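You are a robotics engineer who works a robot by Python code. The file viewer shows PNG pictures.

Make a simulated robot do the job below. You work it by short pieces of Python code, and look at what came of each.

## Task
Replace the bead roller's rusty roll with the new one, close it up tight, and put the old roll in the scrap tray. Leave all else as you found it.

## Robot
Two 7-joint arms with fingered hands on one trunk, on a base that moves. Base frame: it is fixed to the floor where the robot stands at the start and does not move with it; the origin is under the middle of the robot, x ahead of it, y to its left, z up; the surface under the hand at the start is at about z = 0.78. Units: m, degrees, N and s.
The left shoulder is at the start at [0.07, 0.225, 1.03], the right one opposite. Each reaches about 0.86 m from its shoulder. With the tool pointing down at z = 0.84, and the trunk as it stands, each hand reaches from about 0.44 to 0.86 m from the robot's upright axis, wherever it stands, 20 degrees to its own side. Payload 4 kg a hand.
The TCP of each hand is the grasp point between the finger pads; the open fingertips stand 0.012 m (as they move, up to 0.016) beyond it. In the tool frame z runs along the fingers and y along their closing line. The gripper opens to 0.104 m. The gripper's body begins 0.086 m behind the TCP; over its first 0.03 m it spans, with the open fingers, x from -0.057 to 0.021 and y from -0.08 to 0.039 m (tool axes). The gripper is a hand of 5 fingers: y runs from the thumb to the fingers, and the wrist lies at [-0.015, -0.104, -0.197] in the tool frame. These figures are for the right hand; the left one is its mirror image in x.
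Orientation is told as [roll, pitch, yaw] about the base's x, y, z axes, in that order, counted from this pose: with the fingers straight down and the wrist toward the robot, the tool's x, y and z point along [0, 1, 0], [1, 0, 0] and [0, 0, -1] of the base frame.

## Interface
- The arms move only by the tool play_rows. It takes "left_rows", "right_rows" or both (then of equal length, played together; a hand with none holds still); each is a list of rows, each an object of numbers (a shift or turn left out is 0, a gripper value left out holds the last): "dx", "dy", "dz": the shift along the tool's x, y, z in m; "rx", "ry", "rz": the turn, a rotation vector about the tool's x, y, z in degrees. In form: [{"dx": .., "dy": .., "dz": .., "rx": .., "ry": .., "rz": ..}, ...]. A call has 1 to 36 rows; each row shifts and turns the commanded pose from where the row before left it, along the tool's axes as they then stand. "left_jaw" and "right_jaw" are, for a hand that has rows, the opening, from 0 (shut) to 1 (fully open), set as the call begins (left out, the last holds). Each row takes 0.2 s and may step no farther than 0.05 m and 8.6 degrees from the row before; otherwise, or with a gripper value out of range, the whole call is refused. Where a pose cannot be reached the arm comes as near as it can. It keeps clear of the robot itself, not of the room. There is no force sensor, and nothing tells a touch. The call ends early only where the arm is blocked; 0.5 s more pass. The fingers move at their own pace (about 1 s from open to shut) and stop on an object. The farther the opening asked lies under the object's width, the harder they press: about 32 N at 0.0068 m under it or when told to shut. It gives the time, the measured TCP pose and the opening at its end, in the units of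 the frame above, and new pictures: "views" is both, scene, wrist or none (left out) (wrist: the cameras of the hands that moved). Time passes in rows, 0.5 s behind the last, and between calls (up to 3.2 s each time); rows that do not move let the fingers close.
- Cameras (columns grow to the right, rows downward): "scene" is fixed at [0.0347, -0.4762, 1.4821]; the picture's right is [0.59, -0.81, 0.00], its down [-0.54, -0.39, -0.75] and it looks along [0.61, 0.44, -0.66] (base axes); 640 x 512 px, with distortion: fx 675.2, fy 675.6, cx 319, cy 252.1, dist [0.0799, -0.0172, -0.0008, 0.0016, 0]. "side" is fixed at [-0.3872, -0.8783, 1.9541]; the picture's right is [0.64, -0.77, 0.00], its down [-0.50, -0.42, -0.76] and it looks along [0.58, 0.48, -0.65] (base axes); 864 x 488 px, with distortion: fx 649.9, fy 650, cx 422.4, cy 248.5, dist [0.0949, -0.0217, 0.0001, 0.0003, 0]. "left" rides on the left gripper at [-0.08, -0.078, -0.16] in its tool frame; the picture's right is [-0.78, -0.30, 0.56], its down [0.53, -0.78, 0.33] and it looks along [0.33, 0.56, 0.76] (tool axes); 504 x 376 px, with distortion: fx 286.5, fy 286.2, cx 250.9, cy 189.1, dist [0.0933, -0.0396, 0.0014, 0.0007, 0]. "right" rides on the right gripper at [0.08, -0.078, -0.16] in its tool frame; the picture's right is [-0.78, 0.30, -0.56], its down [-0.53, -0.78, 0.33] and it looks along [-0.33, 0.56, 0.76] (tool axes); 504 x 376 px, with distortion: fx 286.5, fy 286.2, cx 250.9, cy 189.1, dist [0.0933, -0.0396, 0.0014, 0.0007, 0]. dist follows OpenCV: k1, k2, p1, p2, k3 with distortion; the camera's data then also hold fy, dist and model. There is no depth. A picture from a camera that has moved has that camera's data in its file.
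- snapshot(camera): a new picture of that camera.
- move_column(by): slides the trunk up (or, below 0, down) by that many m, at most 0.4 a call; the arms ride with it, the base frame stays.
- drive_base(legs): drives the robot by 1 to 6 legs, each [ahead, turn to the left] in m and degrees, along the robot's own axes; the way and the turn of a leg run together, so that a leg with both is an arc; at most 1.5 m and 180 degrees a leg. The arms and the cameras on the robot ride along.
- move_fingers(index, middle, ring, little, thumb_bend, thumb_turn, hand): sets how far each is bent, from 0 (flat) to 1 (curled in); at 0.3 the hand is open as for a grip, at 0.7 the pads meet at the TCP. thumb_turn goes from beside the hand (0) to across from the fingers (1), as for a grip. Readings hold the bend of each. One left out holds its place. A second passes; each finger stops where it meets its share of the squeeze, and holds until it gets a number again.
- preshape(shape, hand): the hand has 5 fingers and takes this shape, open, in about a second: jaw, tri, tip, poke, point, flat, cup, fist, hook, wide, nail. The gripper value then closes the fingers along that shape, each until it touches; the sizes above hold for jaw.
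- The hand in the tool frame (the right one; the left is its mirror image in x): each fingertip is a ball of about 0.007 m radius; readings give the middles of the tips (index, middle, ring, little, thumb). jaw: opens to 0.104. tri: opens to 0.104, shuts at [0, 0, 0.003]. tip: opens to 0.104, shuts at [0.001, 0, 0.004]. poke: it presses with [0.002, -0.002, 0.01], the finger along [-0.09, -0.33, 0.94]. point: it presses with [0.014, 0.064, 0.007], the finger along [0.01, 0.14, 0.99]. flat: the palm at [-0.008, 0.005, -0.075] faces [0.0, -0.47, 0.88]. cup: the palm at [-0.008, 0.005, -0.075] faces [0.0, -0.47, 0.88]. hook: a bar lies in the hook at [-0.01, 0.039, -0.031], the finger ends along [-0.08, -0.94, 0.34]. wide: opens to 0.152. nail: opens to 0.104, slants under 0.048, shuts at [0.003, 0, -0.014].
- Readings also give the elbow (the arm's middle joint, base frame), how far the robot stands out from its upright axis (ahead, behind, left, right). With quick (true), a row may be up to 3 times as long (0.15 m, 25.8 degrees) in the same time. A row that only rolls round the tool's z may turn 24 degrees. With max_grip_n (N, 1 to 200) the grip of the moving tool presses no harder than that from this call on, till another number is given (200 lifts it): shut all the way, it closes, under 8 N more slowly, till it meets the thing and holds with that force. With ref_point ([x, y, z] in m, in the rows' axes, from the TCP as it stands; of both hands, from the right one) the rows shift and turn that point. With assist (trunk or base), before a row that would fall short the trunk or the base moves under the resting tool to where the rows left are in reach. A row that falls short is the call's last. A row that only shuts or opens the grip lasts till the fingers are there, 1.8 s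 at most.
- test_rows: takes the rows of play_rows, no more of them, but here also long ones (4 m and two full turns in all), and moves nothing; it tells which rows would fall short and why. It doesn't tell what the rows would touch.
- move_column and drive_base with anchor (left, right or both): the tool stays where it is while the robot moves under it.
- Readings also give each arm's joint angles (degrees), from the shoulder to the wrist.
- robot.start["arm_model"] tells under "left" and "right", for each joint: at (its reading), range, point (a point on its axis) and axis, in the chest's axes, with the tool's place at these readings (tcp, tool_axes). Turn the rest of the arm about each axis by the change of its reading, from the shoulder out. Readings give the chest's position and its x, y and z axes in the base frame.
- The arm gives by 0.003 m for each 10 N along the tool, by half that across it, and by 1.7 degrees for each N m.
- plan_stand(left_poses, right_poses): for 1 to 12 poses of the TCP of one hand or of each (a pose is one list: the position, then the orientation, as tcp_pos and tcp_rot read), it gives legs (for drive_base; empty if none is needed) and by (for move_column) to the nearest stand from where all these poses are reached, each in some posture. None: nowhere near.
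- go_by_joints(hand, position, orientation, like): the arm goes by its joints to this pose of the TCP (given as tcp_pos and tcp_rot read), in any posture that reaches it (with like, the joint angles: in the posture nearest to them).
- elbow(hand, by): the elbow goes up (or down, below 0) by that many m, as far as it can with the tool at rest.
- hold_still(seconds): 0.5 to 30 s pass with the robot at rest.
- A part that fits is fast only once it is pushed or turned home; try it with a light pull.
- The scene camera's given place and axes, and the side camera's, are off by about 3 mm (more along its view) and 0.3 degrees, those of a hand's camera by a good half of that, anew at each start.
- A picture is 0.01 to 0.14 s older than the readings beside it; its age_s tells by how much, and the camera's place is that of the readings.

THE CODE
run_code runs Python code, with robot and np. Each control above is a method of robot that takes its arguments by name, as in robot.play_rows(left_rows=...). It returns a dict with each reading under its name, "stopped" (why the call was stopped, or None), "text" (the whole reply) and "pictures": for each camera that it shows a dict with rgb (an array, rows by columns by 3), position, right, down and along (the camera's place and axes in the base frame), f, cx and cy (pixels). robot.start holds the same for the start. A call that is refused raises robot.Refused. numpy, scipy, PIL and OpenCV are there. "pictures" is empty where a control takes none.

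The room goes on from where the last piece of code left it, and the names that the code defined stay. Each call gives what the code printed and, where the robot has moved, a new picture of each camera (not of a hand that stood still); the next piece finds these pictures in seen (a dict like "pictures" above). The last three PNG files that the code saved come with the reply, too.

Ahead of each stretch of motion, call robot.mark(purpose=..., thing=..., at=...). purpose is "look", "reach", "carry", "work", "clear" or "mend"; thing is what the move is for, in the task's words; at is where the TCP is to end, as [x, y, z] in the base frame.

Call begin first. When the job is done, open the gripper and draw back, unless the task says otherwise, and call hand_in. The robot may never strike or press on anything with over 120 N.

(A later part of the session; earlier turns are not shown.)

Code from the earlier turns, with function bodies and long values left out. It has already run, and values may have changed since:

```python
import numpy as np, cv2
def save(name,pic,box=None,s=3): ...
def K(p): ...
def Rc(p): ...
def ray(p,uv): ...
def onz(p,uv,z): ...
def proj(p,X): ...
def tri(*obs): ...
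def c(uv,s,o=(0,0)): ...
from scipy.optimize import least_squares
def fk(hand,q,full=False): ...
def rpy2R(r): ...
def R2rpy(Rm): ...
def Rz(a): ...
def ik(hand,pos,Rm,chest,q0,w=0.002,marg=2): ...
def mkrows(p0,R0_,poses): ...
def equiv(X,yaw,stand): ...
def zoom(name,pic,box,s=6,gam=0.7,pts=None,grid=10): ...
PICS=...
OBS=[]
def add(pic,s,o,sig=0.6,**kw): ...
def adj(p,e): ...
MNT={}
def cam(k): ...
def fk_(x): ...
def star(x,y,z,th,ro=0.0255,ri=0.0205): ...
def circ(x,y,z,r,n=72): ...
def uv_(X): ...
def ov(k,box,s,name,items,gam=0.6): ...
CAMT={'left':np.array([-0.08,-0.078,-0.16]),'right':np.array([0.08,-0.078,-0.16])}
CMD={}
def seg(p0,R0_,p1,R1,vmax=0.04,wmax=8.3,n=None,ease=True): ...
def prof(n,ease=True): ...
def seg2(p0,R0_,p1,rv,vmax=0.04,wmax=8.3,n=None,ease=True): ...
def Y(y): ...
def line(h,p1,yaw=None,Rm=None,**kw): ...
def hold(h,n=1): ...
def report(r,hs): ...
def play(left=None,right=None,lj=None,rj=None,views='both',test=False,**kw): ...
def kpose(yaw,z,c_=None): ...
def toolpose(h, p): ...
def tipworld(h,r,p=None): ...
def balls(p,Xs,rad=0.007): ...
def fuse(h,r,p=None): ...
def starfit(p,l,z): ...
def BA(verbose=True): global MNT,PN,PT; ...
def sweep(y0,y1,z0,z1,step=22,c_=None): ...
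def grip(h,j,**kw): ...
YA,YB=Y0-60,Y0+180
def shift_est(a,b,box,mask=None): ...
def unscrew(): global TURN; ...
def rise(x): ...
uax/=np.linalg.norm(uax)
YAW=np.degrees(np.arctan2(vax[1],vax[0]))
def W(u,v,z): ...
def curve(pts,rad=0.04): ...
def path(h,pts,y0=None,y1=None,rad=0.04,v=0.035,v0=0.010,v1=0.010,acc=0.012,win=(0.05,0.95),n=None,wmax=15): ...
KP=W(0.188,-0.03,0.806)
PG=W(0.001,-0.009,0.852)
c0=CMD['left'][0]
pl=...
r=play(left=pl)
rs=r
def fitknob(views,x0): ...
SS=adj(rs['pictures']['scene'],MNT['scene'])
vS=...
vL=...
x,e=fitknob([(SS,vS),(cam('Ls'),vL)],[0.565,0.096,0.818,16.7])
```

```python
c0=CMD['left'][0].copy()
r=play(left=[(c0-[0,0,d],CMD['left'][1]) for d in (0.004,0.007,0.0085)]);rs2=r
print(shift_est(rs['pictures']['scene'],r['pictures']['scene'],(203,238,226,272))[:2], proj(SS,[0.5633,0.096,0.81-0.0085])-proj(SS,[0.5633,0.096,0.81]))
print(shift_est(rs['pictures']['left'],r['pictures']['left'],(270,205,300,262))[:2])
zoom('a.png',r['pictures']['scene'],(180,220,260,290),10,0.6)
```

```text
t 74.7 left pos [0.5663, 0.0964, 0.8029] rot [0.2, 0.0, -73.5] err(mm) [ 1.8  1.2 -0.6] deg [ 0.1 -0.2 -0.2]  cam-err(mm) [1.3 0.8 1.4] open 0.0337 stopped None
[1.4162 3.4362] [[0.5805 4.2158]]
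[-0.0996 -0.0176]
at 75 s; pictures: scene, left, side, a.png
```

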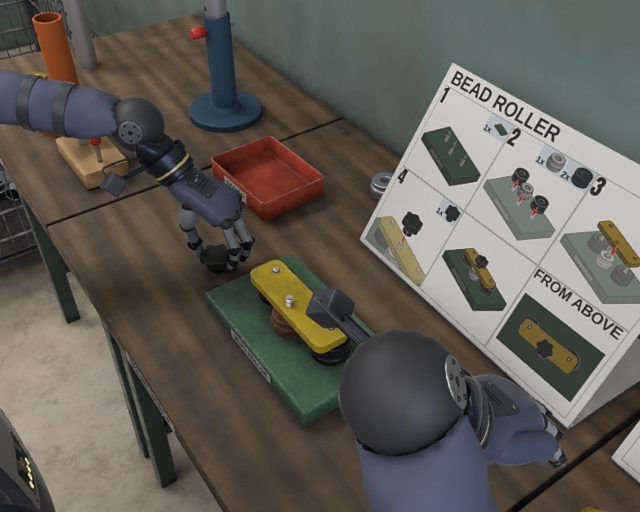

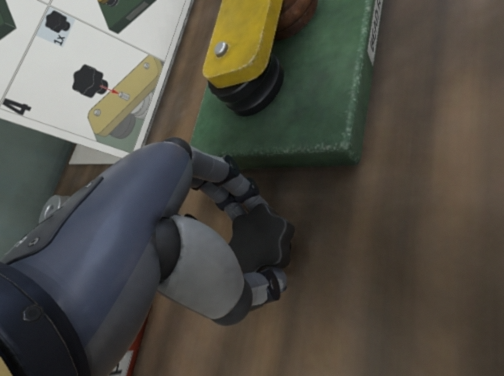

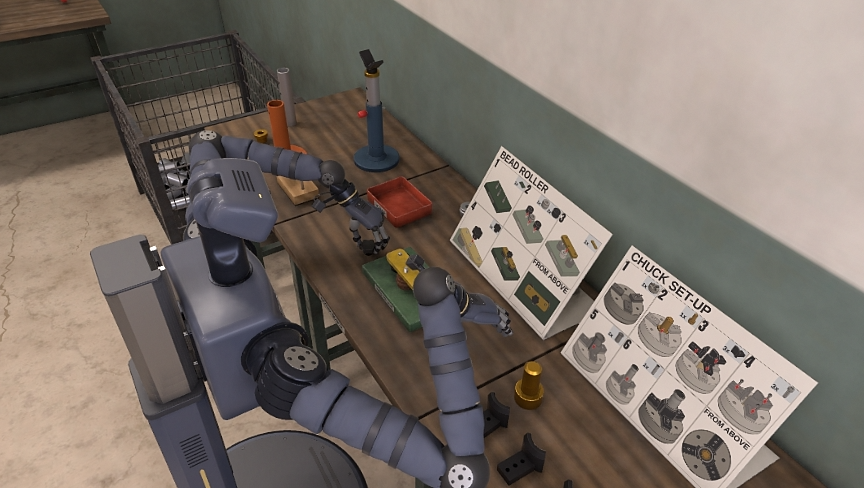

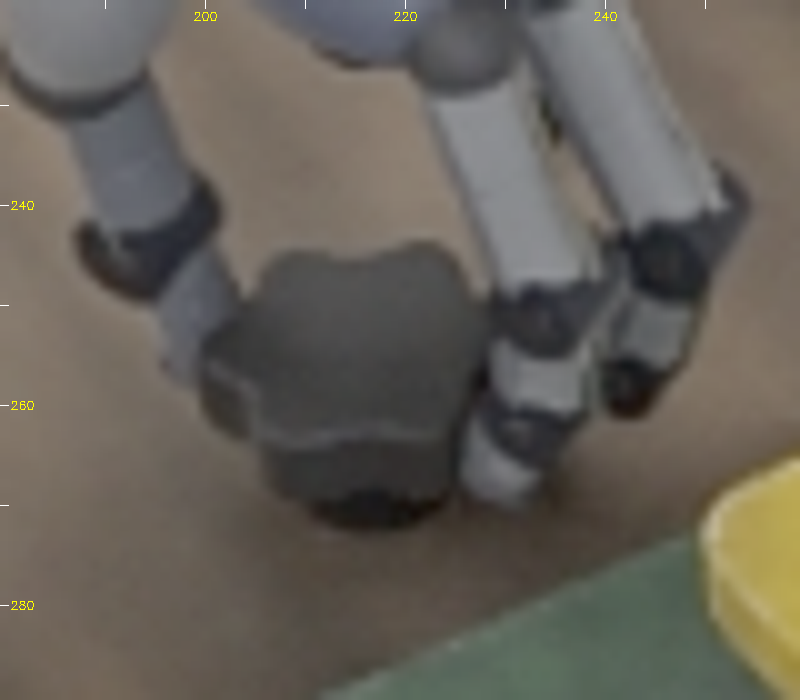

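```python
robot.mark(purpose="clear",thing="bead roller's knob",at=[0.565,0.095,0.885])
r=grip('left',0.66,views='both');rko=r;KGRIP=[CMD['left'][0].copy(),CMD['left'][1].copy()]
c0=CMD['left'][0].copy()
r=play(left=line('left',[c0[0],c0[1],0.885],n=4));rw=r;PICS['Lw']=('left',fuse('left',r))
robot.mark(purpose="reach",thing="bead roller's top plate",at=PG.round(3).tolist())
rr=robot.preshape(shape='tri',hand='right');print(rr['right_fingertips'],rr['right_tcp_pos'])
pr=path('right',[PG+[0,0,0.085]-0.03*uax,PG+[0,0,0.04]],-20.1,YAW,v=0.04)
r=play(right=pr,rj=0.72);rp=r;PICS['Rp']=('right',fuse('right',r));print(r['right_fingertips'])
zoom('a.png',r['pictures']['right'],(80,100,400,376),5,0.6,pts=[((255,0,255),proj(cam('Rp'),[PT['pinL'],PT['pinR'],W(0,-0.02,0.866),PT['FL'],PT['FR']]))])
```

```text
t 76.2 left pos [0.5656, 0.0968, 0.8023] rot [0.1, 0.1, -73.4] err(mm) [ 1.1  1.6 -1.2] deg [ 0.1 -0.1 -0.1]  cam-err(mm) [0.2 0.7 0.7] open 0.069 stopped None
t 77.5 left pos [0.5656, 0.0962, 0.8826] rot [0.1, 0.1, -73.4] err(mm) [ 1.1  1.  -2.4] deg [ 0.1 -0.1 -0.1]  cam-err(mm) [-0.7  1.1 -0.8] open 0.0691 stopped None
[[0.0094, 0.0581, 0.0035], [-0.009, 0.0591, 0.0041], [-0.0251, -0.0071, -0.0522], [-0.0369, -0.0086, -0.0569], [0.0, -0.0589, 0.0016]] [0.3662, -0.3938, 0.9617]
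t 81.7 right pos [0.5241, -0.0909, 0.8915] rot [0.0, 0.0, -19.0] err(mm) [ 0.1 -2.3 -0.5] deg [ 0.   0.  -0.2]  cam-err(mm) [ 0.3 -0.6 -0.8] open 0.0737 stopped None
[[0.0077, 0.0433, 0.0039], [-0.0086, 0.0458, 0.0036], [-0.0242, -0.0081, -0.0545], [-0.036, -0.0079, -0.0616], [0.0008, -0.0442, 0.0034]]
at 82 s; pictures: scene, right, left, side, a.png
```

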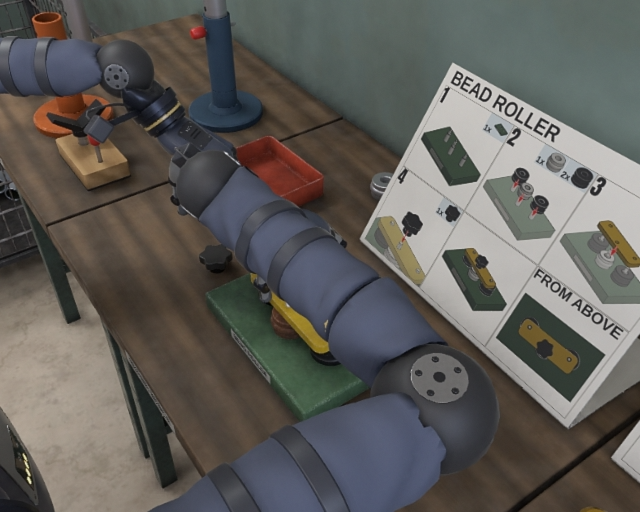

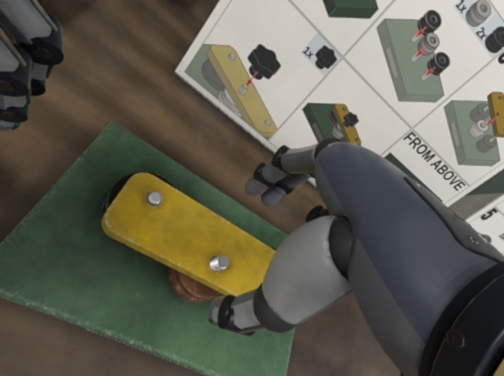

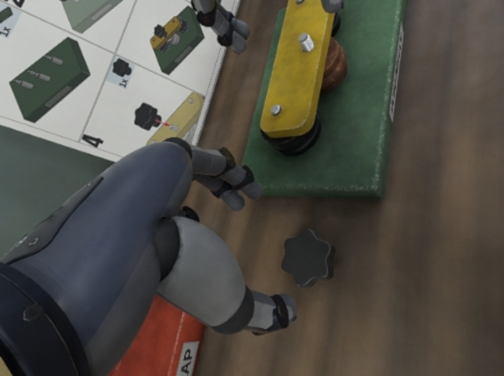

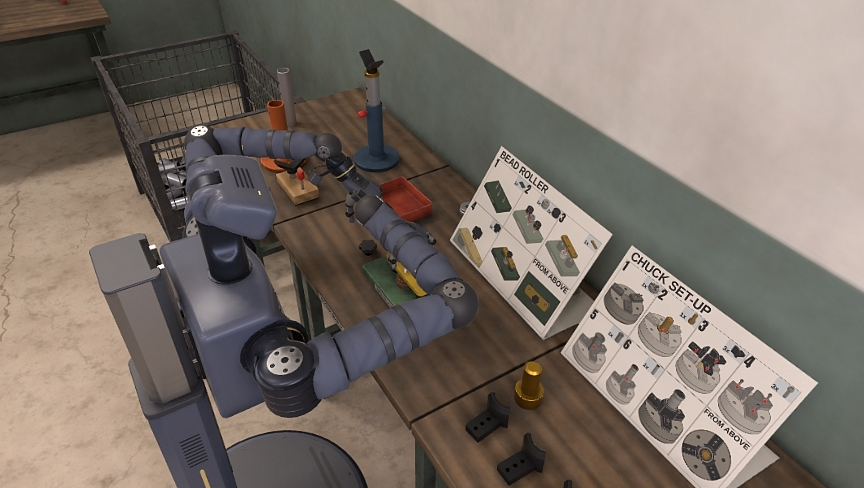

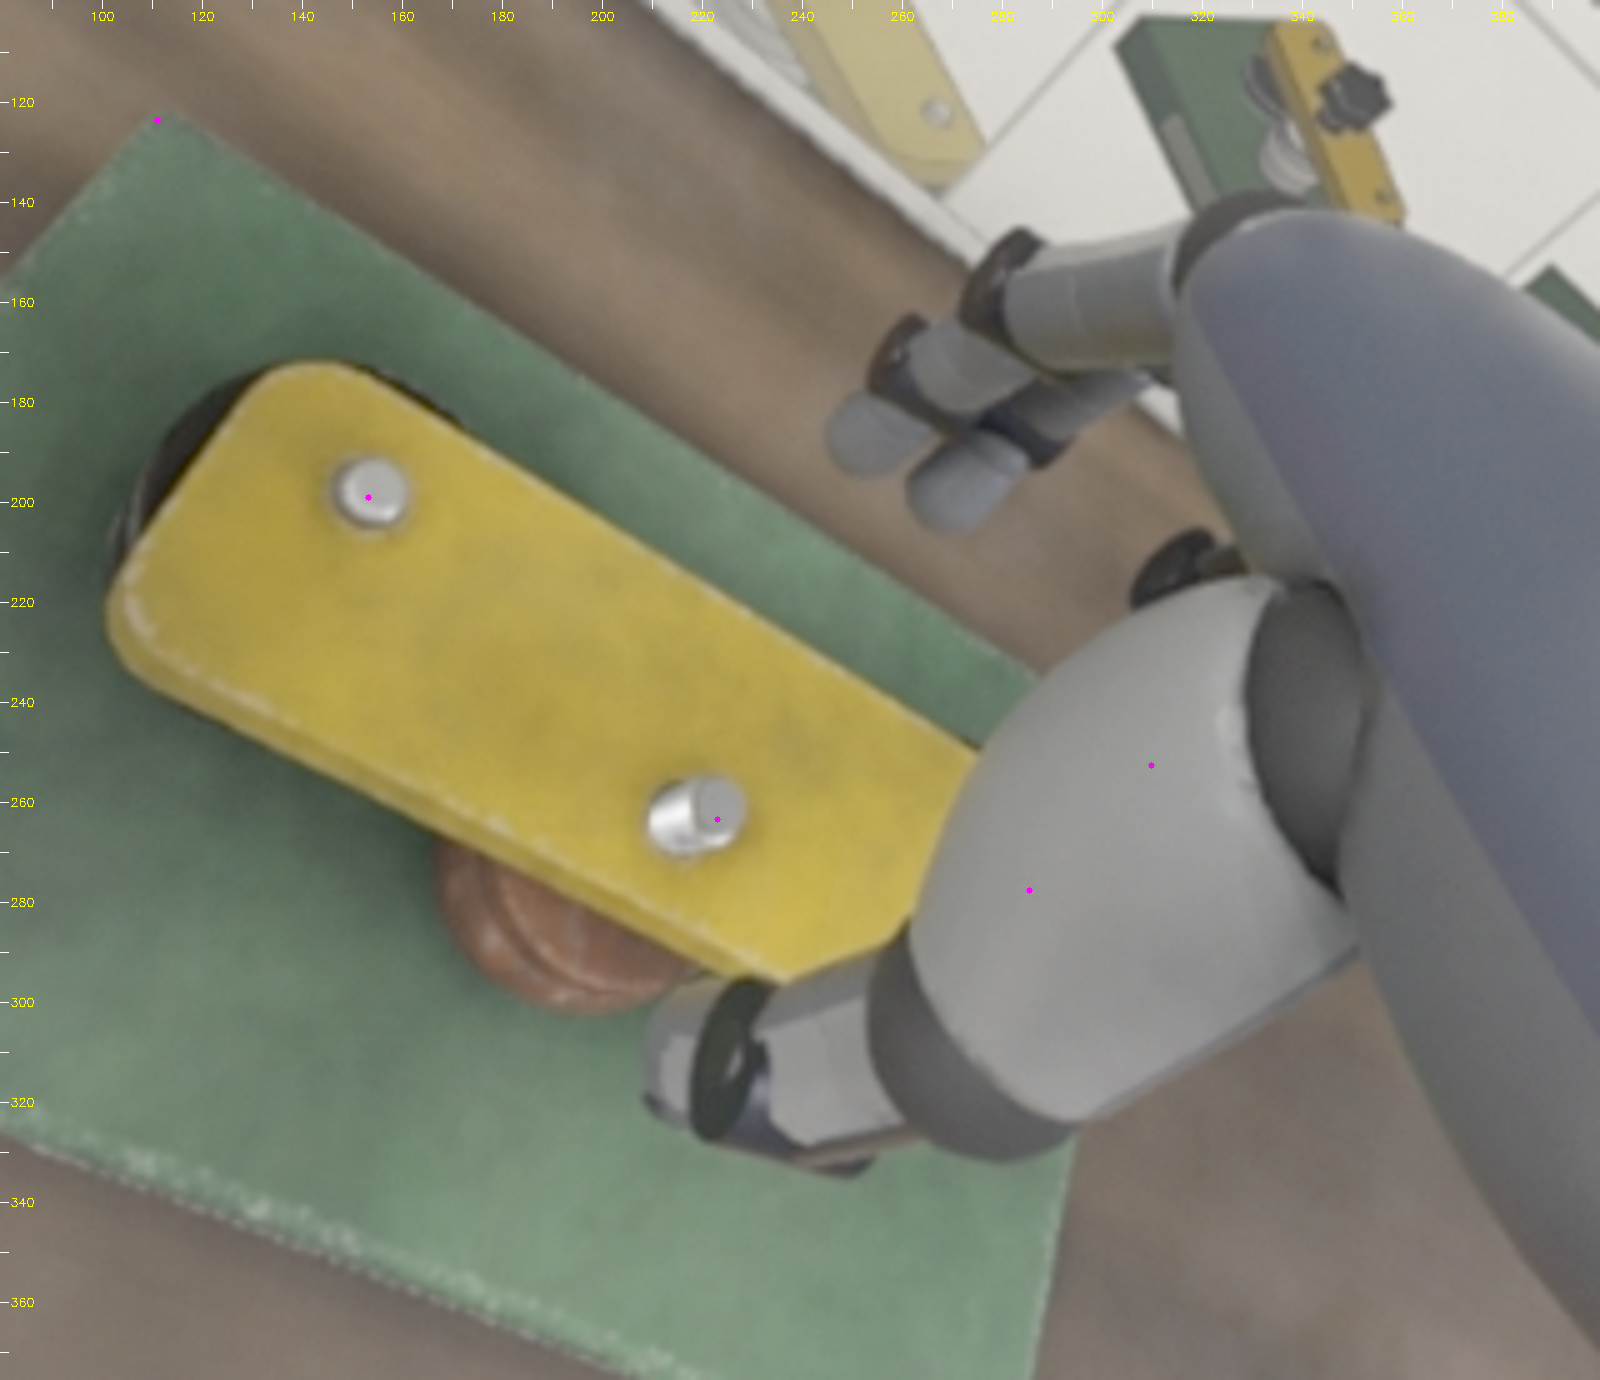

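```python
Lw2=robot.snapshot(camera='left')['pictures']['left']
add('Rp',5,(80,100),0.5,pinL=(373,487),stud=(719,804),h4b=(937,112),g3=(941,195),b5a=(1113,46),fa1=(1552,264));add('Rp',5,(80,100),1.0,FL=(166,110))
add('S',7,(190,170),0.5,stud=(697,888))
zoom('a.png',PICS['Lw'][1],(0,0,420,220),4,0.7)
zoom('b.png',Lw2,(170,0,420,220),6,0.7,pts=[((255,0,0),balls(cam('Lw'),tipworld('right',rp,PICS['Rp'][1])[[0,1,4]]))])
zoom('c.png',PICS['Rp'][1],(160,0,504,170),4,1)
```

```text
at 82 s; pictures: a.png, b.png, c.png
```

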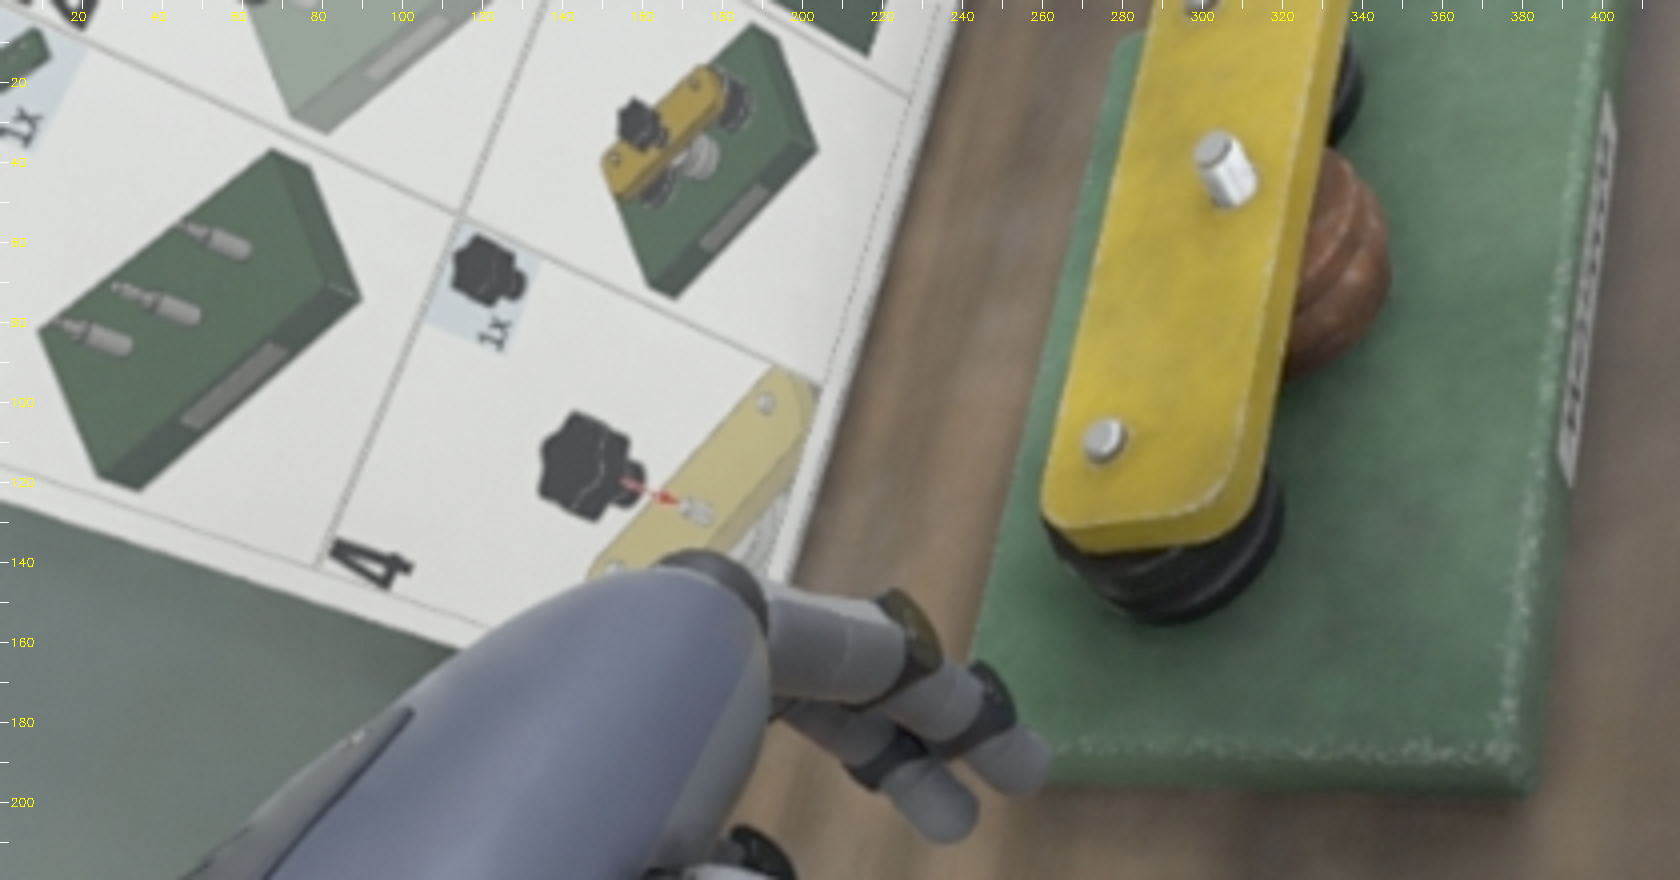

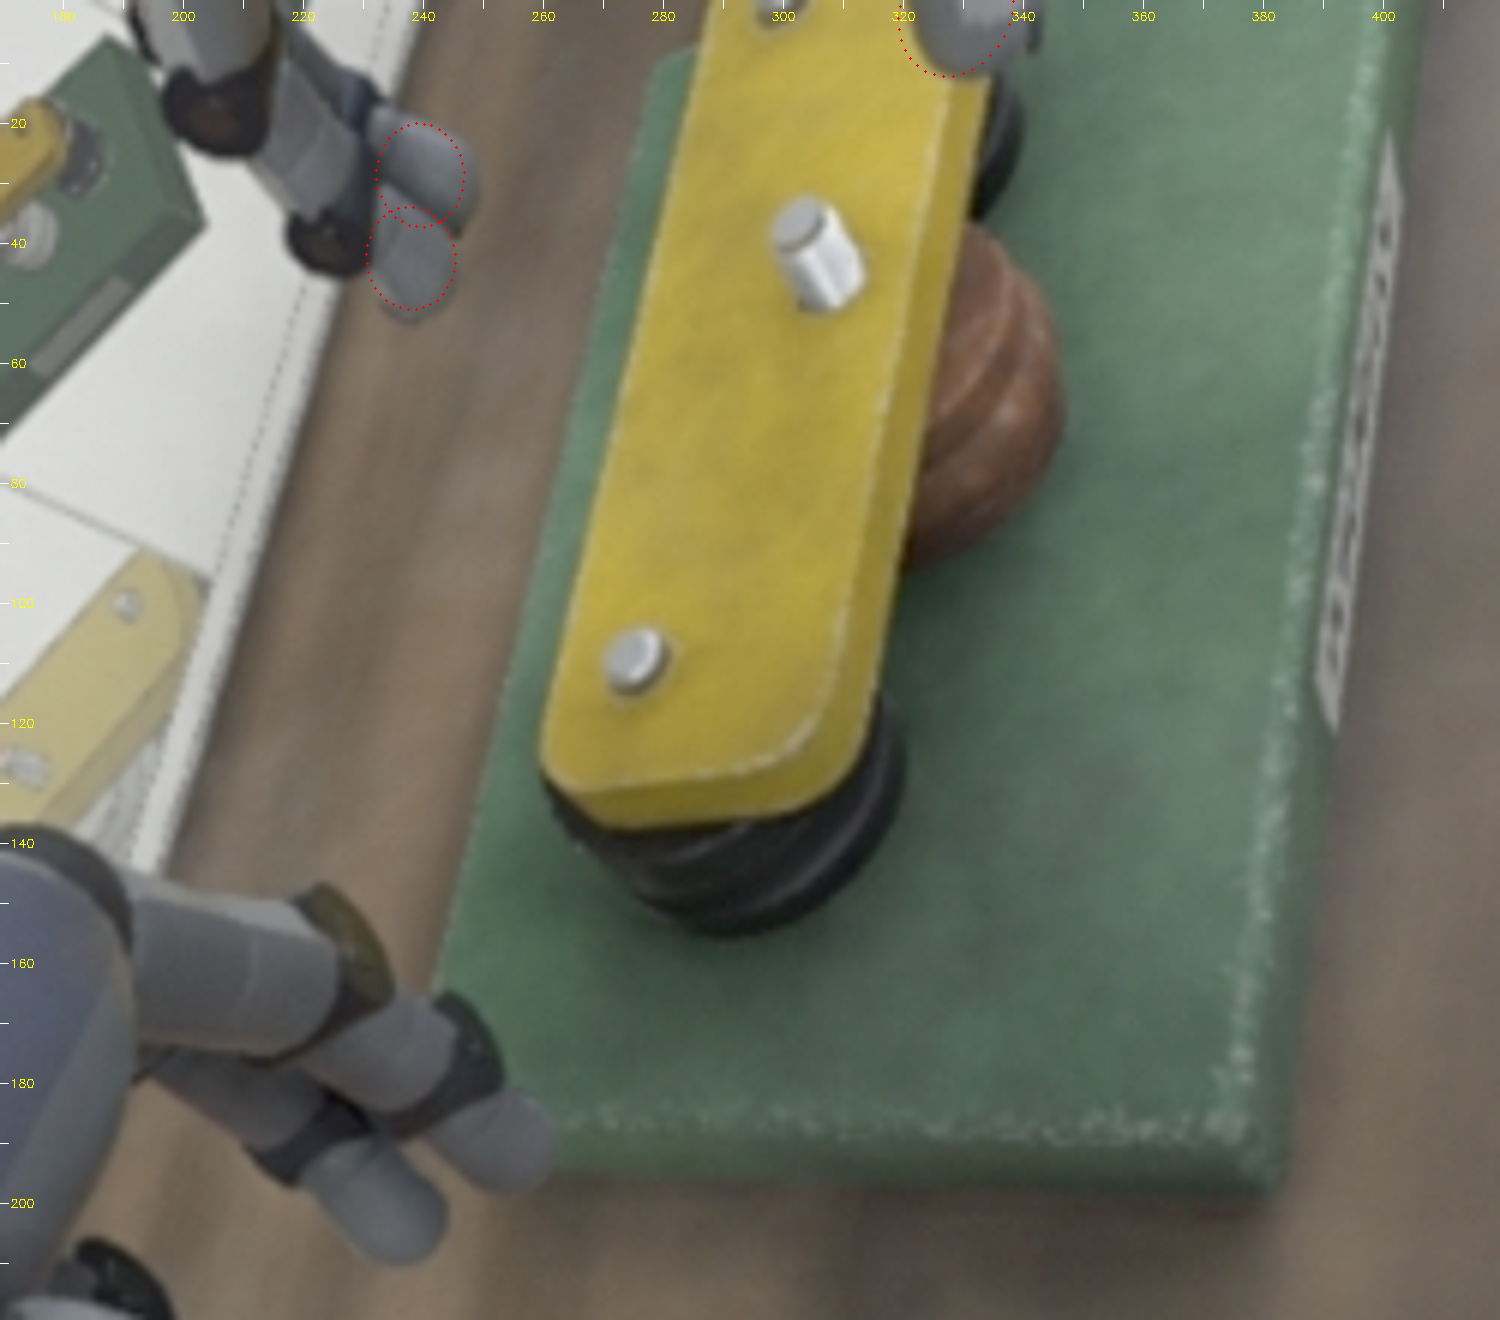

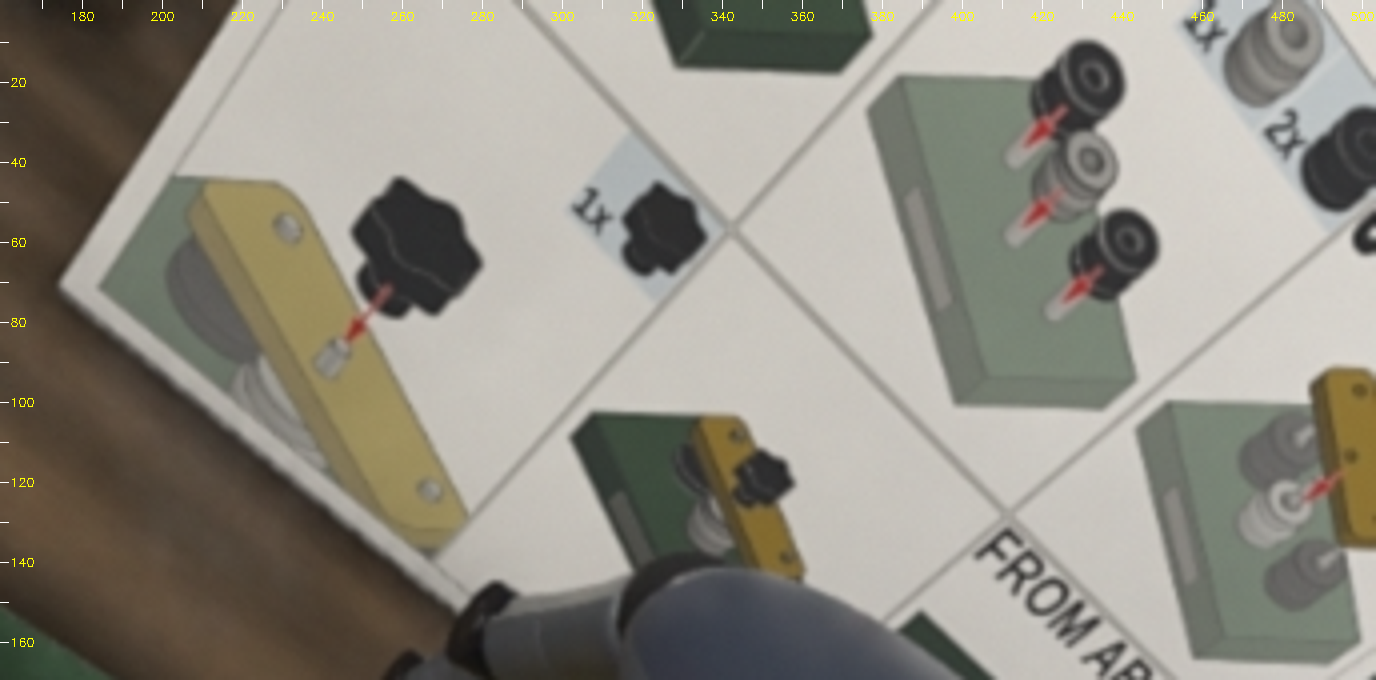

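```python
add('Rp',4,(160,0),sBL=(58,287),sBLi=(98,288),g1=(731,228),g2=(1009,512),b1b=(675,68),b2a=(955,404),b2b=(1137,380),b3a=(1135,429),h4a=(288,228))
add('Lw',4,(0,0),g1=(460,215),g5=(318,567),g4=(911,100),fa2=(868,57),b5a=(675,300),b5b=(819,149),b1a=(139,492),b1b=(362,299),b1c=(98,476),b2a=(327,134),h4b=(764,402))
add('Lw',6,(170,0),0.5,pinL=(632,657),stud=(797,222));add('Lw',6,(170,0),1.0,NL=(1240,1135))
BA()
O=(PT['pinL']+PT['pinR'])/2
uax=(PT['pinL']-PT['pinR']);uax[2]=0;uax/=np.linalg.norm(uax);vax=np.array([uax[1],-uax[0],0]);YAW=np.degrees(np.arctan2(vax[1],vax[0]));print('yaw',YAW,'O',O)
for n in ['pinL','pinR','knob','stud','FL','NL','FR','NR','sBL','sBR']:print(n,PT[n],uv_(PT[n]))
f=lambda k,pp,s,o,z,i=1:[round(float(uv_(onz(cam(k),c(u,s,o),z))[i]),4) for u in pp]
for z in (0.851,0.853,0.855):
    print(z,'near top: L1',f('L1',[(500,1305),(780,1185),(1400,938)],6,(260,130),z),'Lw',f('Lw',[(930,160),(882,400),(845,590)],6,(170,0),z),'Rp',f('Rp',[(250,705),(500,825),(740,955)],5,(80,100),z),'L5',f('L5',[(490,430),(550,880),(595,1160)],5,(190,120),z),'far Rp',f('Rp',[(500,452),(850,668)],5,(80,100),z),'Lw',f('Lw',[(690,90),(600,480)],6,(170,0),z))
for z in (0.839,0.841,0.843): print(z,'bottom near Lw',f('Lw',[(975,190),(920,480),(885,660)],6,(170,0),z),'Rp',f('Rp',[(250,738),(500,862)],5,(80,100),z),'L5',f('L5',[(530,440),(600,880),(640,1130)],5,(190,120),z))
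for z in (0.836,0.838,0.840):
    rad=lambda k,pp,s,o:[round(float(np.linalg.norm((onz(cam(k),c(u,s,o),z)-PT['stud'])[:2])),4) for u in pp]
    print(z,'roll top ring',rad('Rp',[(497,885),(540,945),(610,972)],5,(80,100)),rad('Lw',[(1005,270),(985,350),(940,410)],6,(170,0)),rad('L5',[(578,550),(627,660),(600,745)],5,(190,120)))
```

```text
cost 323.4054365704088
scene [ 2.62 -2.19 -1.94  0.23  0.05  0.13]
left [-0.69 -0.62 -3.03 -0.14  0.02 -0.11]
right [-0.56  0.28 -3.46  0.05 -0.12  0.02]
side [ 0. -0. -0. -0.  0.  0.]
L0 [-0.2  -0.17 -0.27  0.01  0.   -0.02]
L1 [ 0.75  0.07  0.69 -0.03  0.01 -0.03]
R0 [-0.04 -0.29 -0.07  0.02 -0.02  0.01]
R1 [-0.34  0.18 -0.17 -0.01 -0.02 -0.01]
L2 [ 0.58  0.99 -0.31 -0.04  0.   -0.02]
L3 [ 0.27  0.02  0.03 -0.    0.   -0.01]
L5 [-0.34 -0.28  0.28  0.   -0.01  0.01]
L6 [ 0.2  -0.03  0.12  0.01  0.02  0.03]
L7 [ 0.36  0.4  -0.2  -0.01  0.01  0.  ]
L9 [-0.01  0.05 -0.04 -0.   -0.   -0.  ]
Lk [ 0.09  0.53 -0.38 -0.    0.01  0.01]
Ls [-0.1  -0.9  -0.35  0.02 -0.    0.  ]
Lw [-0.61  0.01 -0.25  0.01 -0.02  0.02]
Rp [-0.25  0.88 -0.6  -0.02  0.02  0.01]
tips left [[-0.4, 0.7], [-1.5, -2.0]]
tips right [[-0.4, 1.2], [1.3, -2.3]]
S rms 0.32 []
L0 rms 0.56 []
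L1 rms 0.39 [('FL', array([ 0.3, -1.6]))]
R0 rms 0.36 [('FR', array([0.3, 1.2]))]
R1 rms 0.21 []
L2 rms 0.64 []
L3 rms 0.36 []
L5 rms 0.26 []
L6 rms 0.32 []
L7 rms 0.12 []
L9 rms 0.26 []
Lk rms 0.89 [('FL', array([ 0.6, -1.6]))]
Ls rms 0.27 []
Lw rms 11.04 [('b2a', array([ 46.3, -35.6]))]
Rp rms 0.39 []
yaw -18.90044295691758 O [ 0.5323 -0.0925  0.8552]
pinL [ 0.5531 -0.0318  0.8557] [ 0.0641 -0.      0.8557]
pinR [ 0.5116 -0.1531  0.8548] [-0.0641 -0.      0.8548]
knob [ 0.5134 -0.086   0.8818] [ 0.     -0.02    0.8818]
stud [ 0.5137 -0.0859  0.8657] [ 0.0001 -0.0198  0.8657]
FL [0.6326 0.0034 0.8077] [0.1232 0.0638 0.8077]
NL [0.4949 0.0507 0.8066] [ 0.1233 -0.0818  0.8066]
FR [ 0.5528 -0.2309  0.8062] [-0.1243  0.0641  0.8062]
NR [ 0.4145 -0.1814  0.8077] [-0.1223 -0.0827  0.8077]
sBL [ 0.7434 -0.0458  0.7854] [0.1125 0.1846 0.7854]
sBR [ 0.5984 -0.4407  0.7815] [-0.308   0.1753  0.7815]
0.851 near top: L1 [-0.0344, -0.0342, -0.0346] Lw [-0.0318, -0.0316, -0.0316] Rp [-0.033, -0.0322, -0.0327] L5 [-0.0331, -0.0323, -0.0328] far Rp [0.0181, 0.0182] Lw [0.0178, 0.0179]
0.853 near top: L1 [-0.0345, -0.0343, -0.0347] Lw [-0.0329, -0.0327, -0.0327] Rp [-0.0335, -0.0327, -0.0333] L5 [-0.034, -0.0332, -0.0337] far Rp [0.0171, 0.0171] Lw [0.0162, 0.0163]
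0.855 near top: L1 [-0.0346, -0.0344, -0.0348] Lw [-0.0341, -0.0339, -0.0338] Rp [-0.0341, -0.0333, -0.0339] L5 [-0.0349, -0.0341, -0.0346] far Rp [0.016, 0.0161] Lw [0.0145, 0.0147]
0.839 bottom near Lw [-0.0341, -0.034, -0.0337] Rp [-0.0336, -0.0335] L5 [-0.0345, -0.0345, -0.0343]
0.841 bottom near Lw [-0.0351, -0.035, -0.0347] Rp [-0.0341, -0.034] L5 [-0.0353, -0.0353, -0.0352]
0.843 bottom near Lw [-0.0361, -0.036, -0.0358] Rp [-0.0346, -0.0345] L5 [-0.0361, -0.0361, -0.036]
0.836 roll top ring [0.0228, 0.0217, 0.0208] [0.0226, 0.0201, 0.0196] [0.0234, 0.0235, 0.0226]
0.838 roll top ring [0.0235, 0.0224, 0.021] [0.0227, 0.0215, 0.0217] [0.0236, 0.0244, 0.0235]
0.84 roll top ring [0.0243, 0.023, 0.0213] [0.023, 0.0231, 0.0237] [0.0239, 0.0252, 0.0243]
at 82 s; pictures: none, as the robot has not moved
```

```python
OBS[:]=[o for o in OBS if not(o[0]=='Lw' and o[1]=='b2a')];BA(False)
O=(PT['pinL']+PT['pinR'])/2
def truepos(h,k,r):
    # TCP position implied by the fitted pose of picture k
    p=PICS[k][1];return adj(p,PN[k])['position']-rpy2R(r[h+'_tcp_rot'])@CAMT[h]
eR=truepos('right','Rp',rp)-CMD['right'][0];print(eR)
CMD['right'][0]=CMD['right'][0]+eR
PG=W(0.0005,-0.0088,0.851)
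r=play(right=line('right',PG,YAW+0.1,n=4));rpg=r;PICS['Rg']=('right',fuse('right',r))
l=robot.snapshot(camera='left')['pictures']['left']
zoom('a.png',r['pictures']['right'],(100,130,360,360),5,0.6,pts=[((255,0,255),proj(cam('Rg'),[PT['pinL'],PT['stud']]))])
zoom('b.png',l,(220,0,400,160),7,0.7,pts=[((255,0,0),balls(cam('Lw'),tipworld('right',r,PICS['Rg'][1])[[0,1,4]]))])
```

```text
[-0.0009 -0.0011 -0.0006]
t 82.9 right pos [0.5245, -0.0888, 0.8507] rot [0.0, 0.0, -19.0] err(mm) [ 0.3  0.4 -0.3] deg [ 0.   0.  -0.2]  cam-err(mm) [ 2.5  0.7 -0. ] open 0.0737 stopped None
at 83 s; pictures: scene, right, side, a.png, b.png
```

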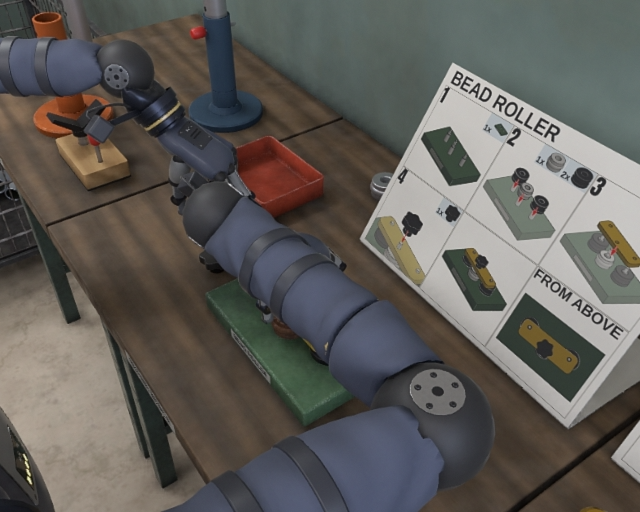

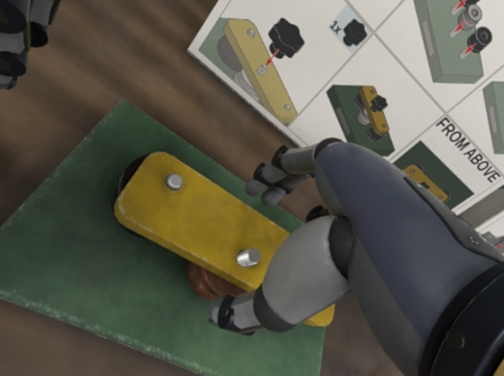

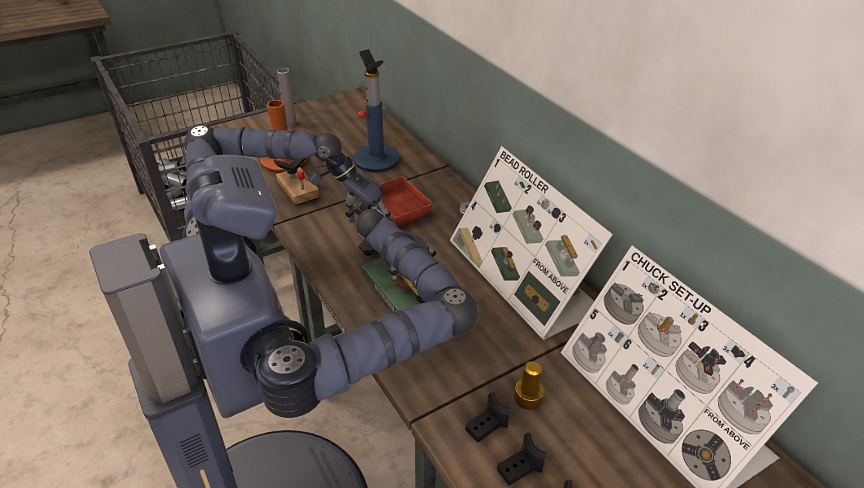

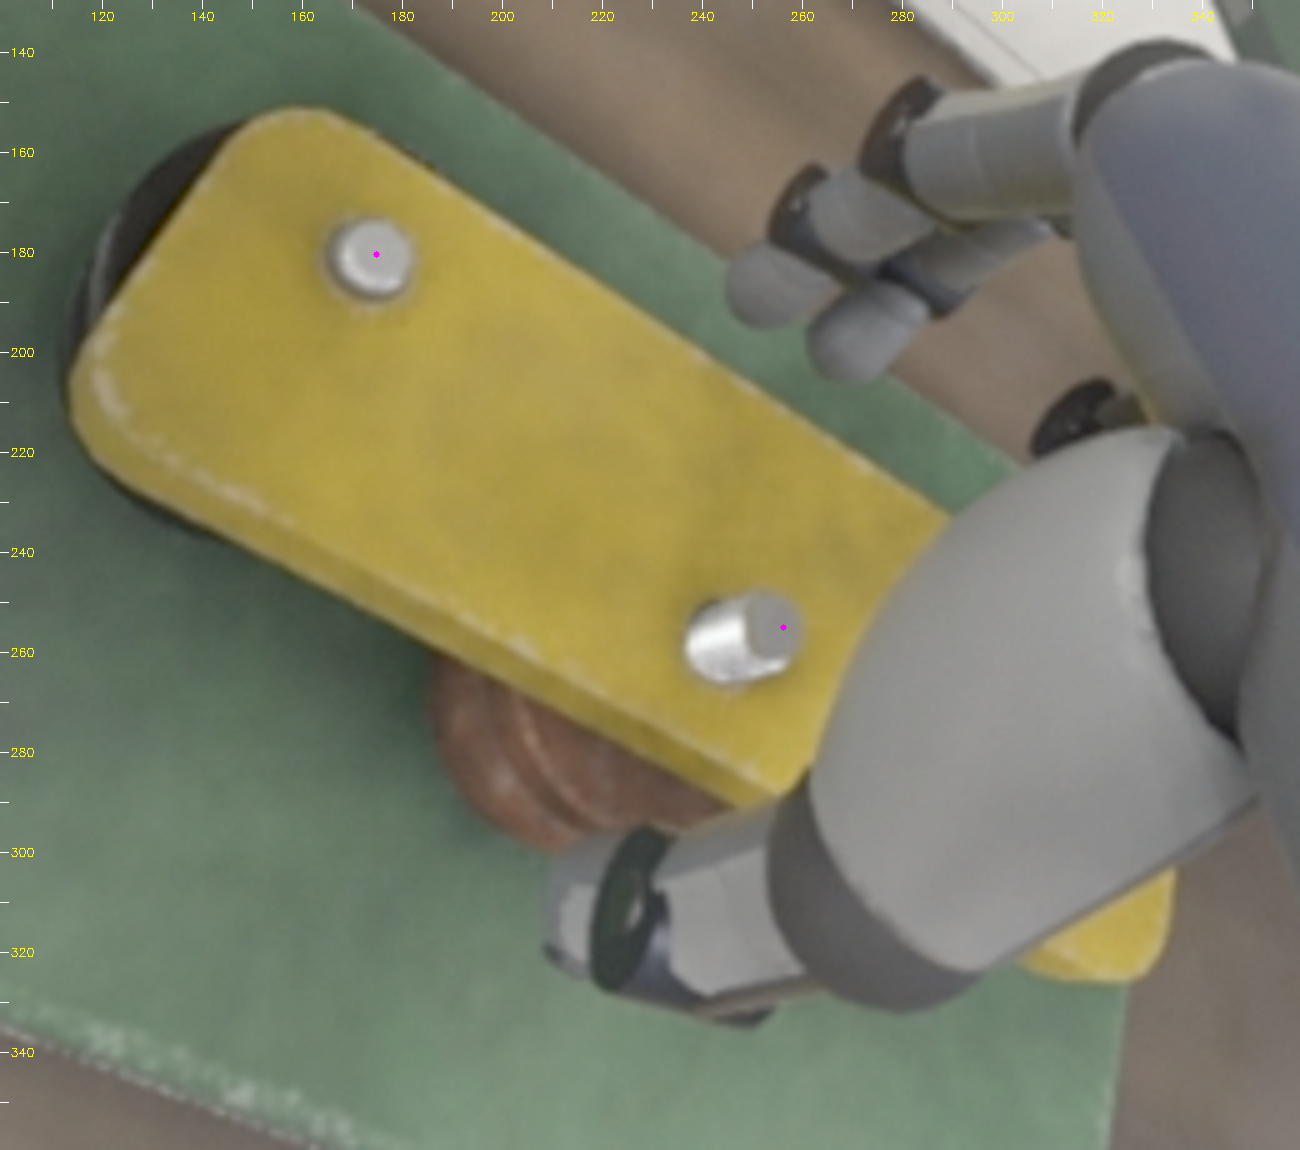

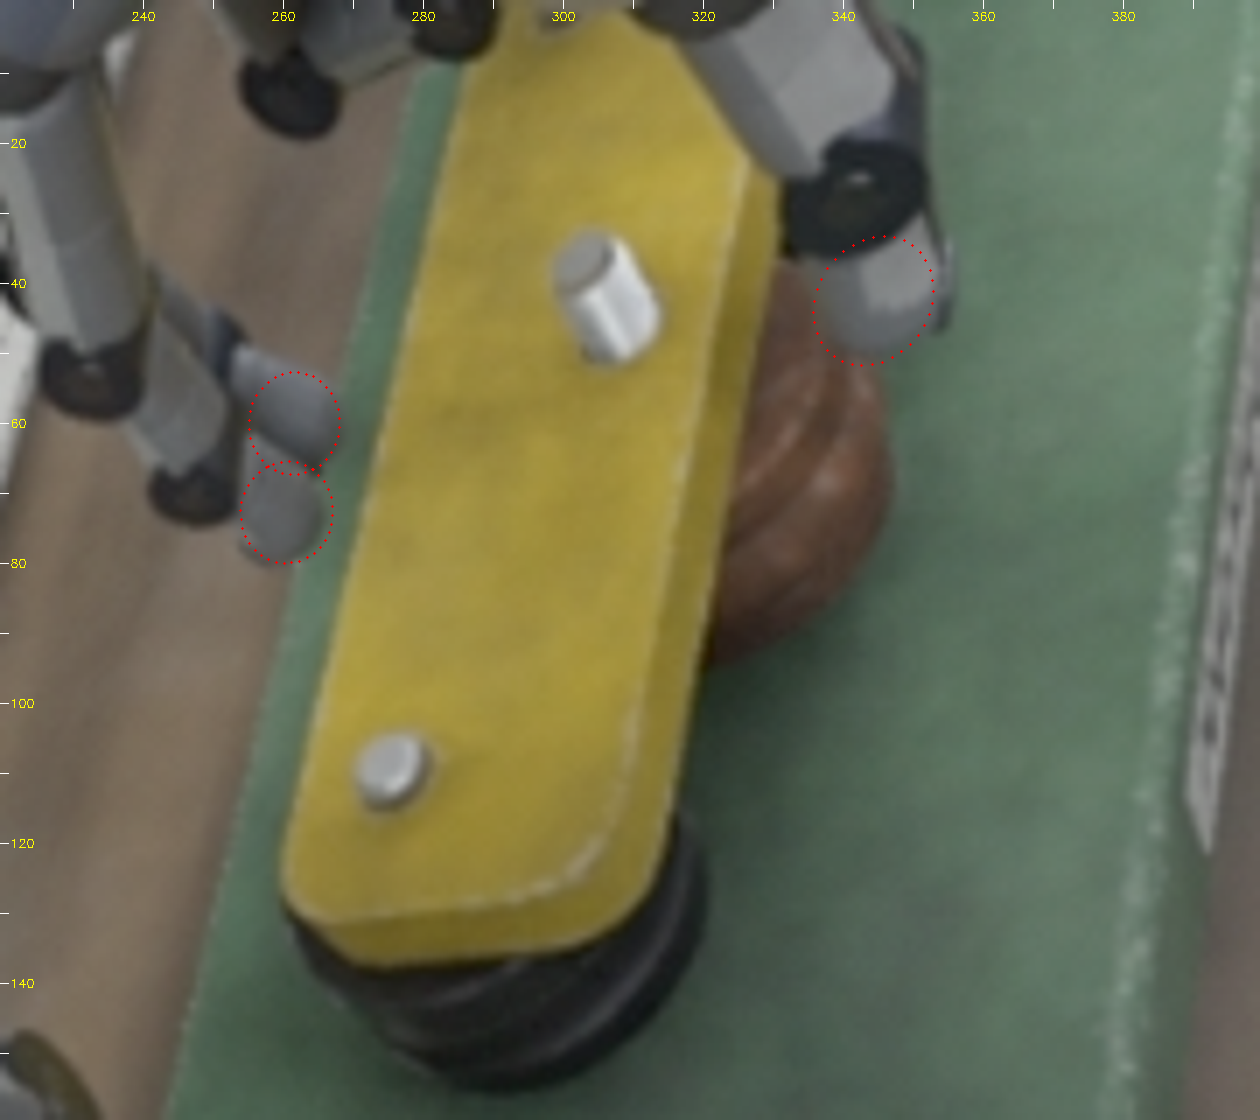

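```python
r=play(right=hold('right',3),rj=0.0);rpc=r;PICS['Rc']=('right',fuse('right',r));print(r['right_fingertips'])
PGRIP=[CMD['right'][0].copy(),CMD['right'][1].copy()]
Lc=robot.snapshot(camera='left')['pictures']['left']
zoom('a.png',r['pictures']['right'],(100,130,360,360),5,0.6)
zoom('b.png',Lc,(220,0,400,160),7,0.7,pts=[((255,0,0),balls(cam('Lw'),tipworld('right',r,PICS['Rc'][1])[[0,1,4]]))])
```

```text
t 85.2 right pos [0.5241, -0.0886, 0.8512] rot [0.0, 0.1, -19.0] err(mm) [-0.1  0.6  0.2] deg [ 0.   0.1 -0.2]  cam-err(mm) [1.9 0.8 1.3] open 0.0374 stopped None
[[0.0086, 0.028, 0.0033], [-0.0086, 0.0278, 0.0041], [-0.0252, -0.0067, -0.0619], [-0.0361, -0.0068, -0.0681], [0.0002, -0.0295, 0.0033]]
at 85 s; pictures: scene, right, side, a.png, b.png
```

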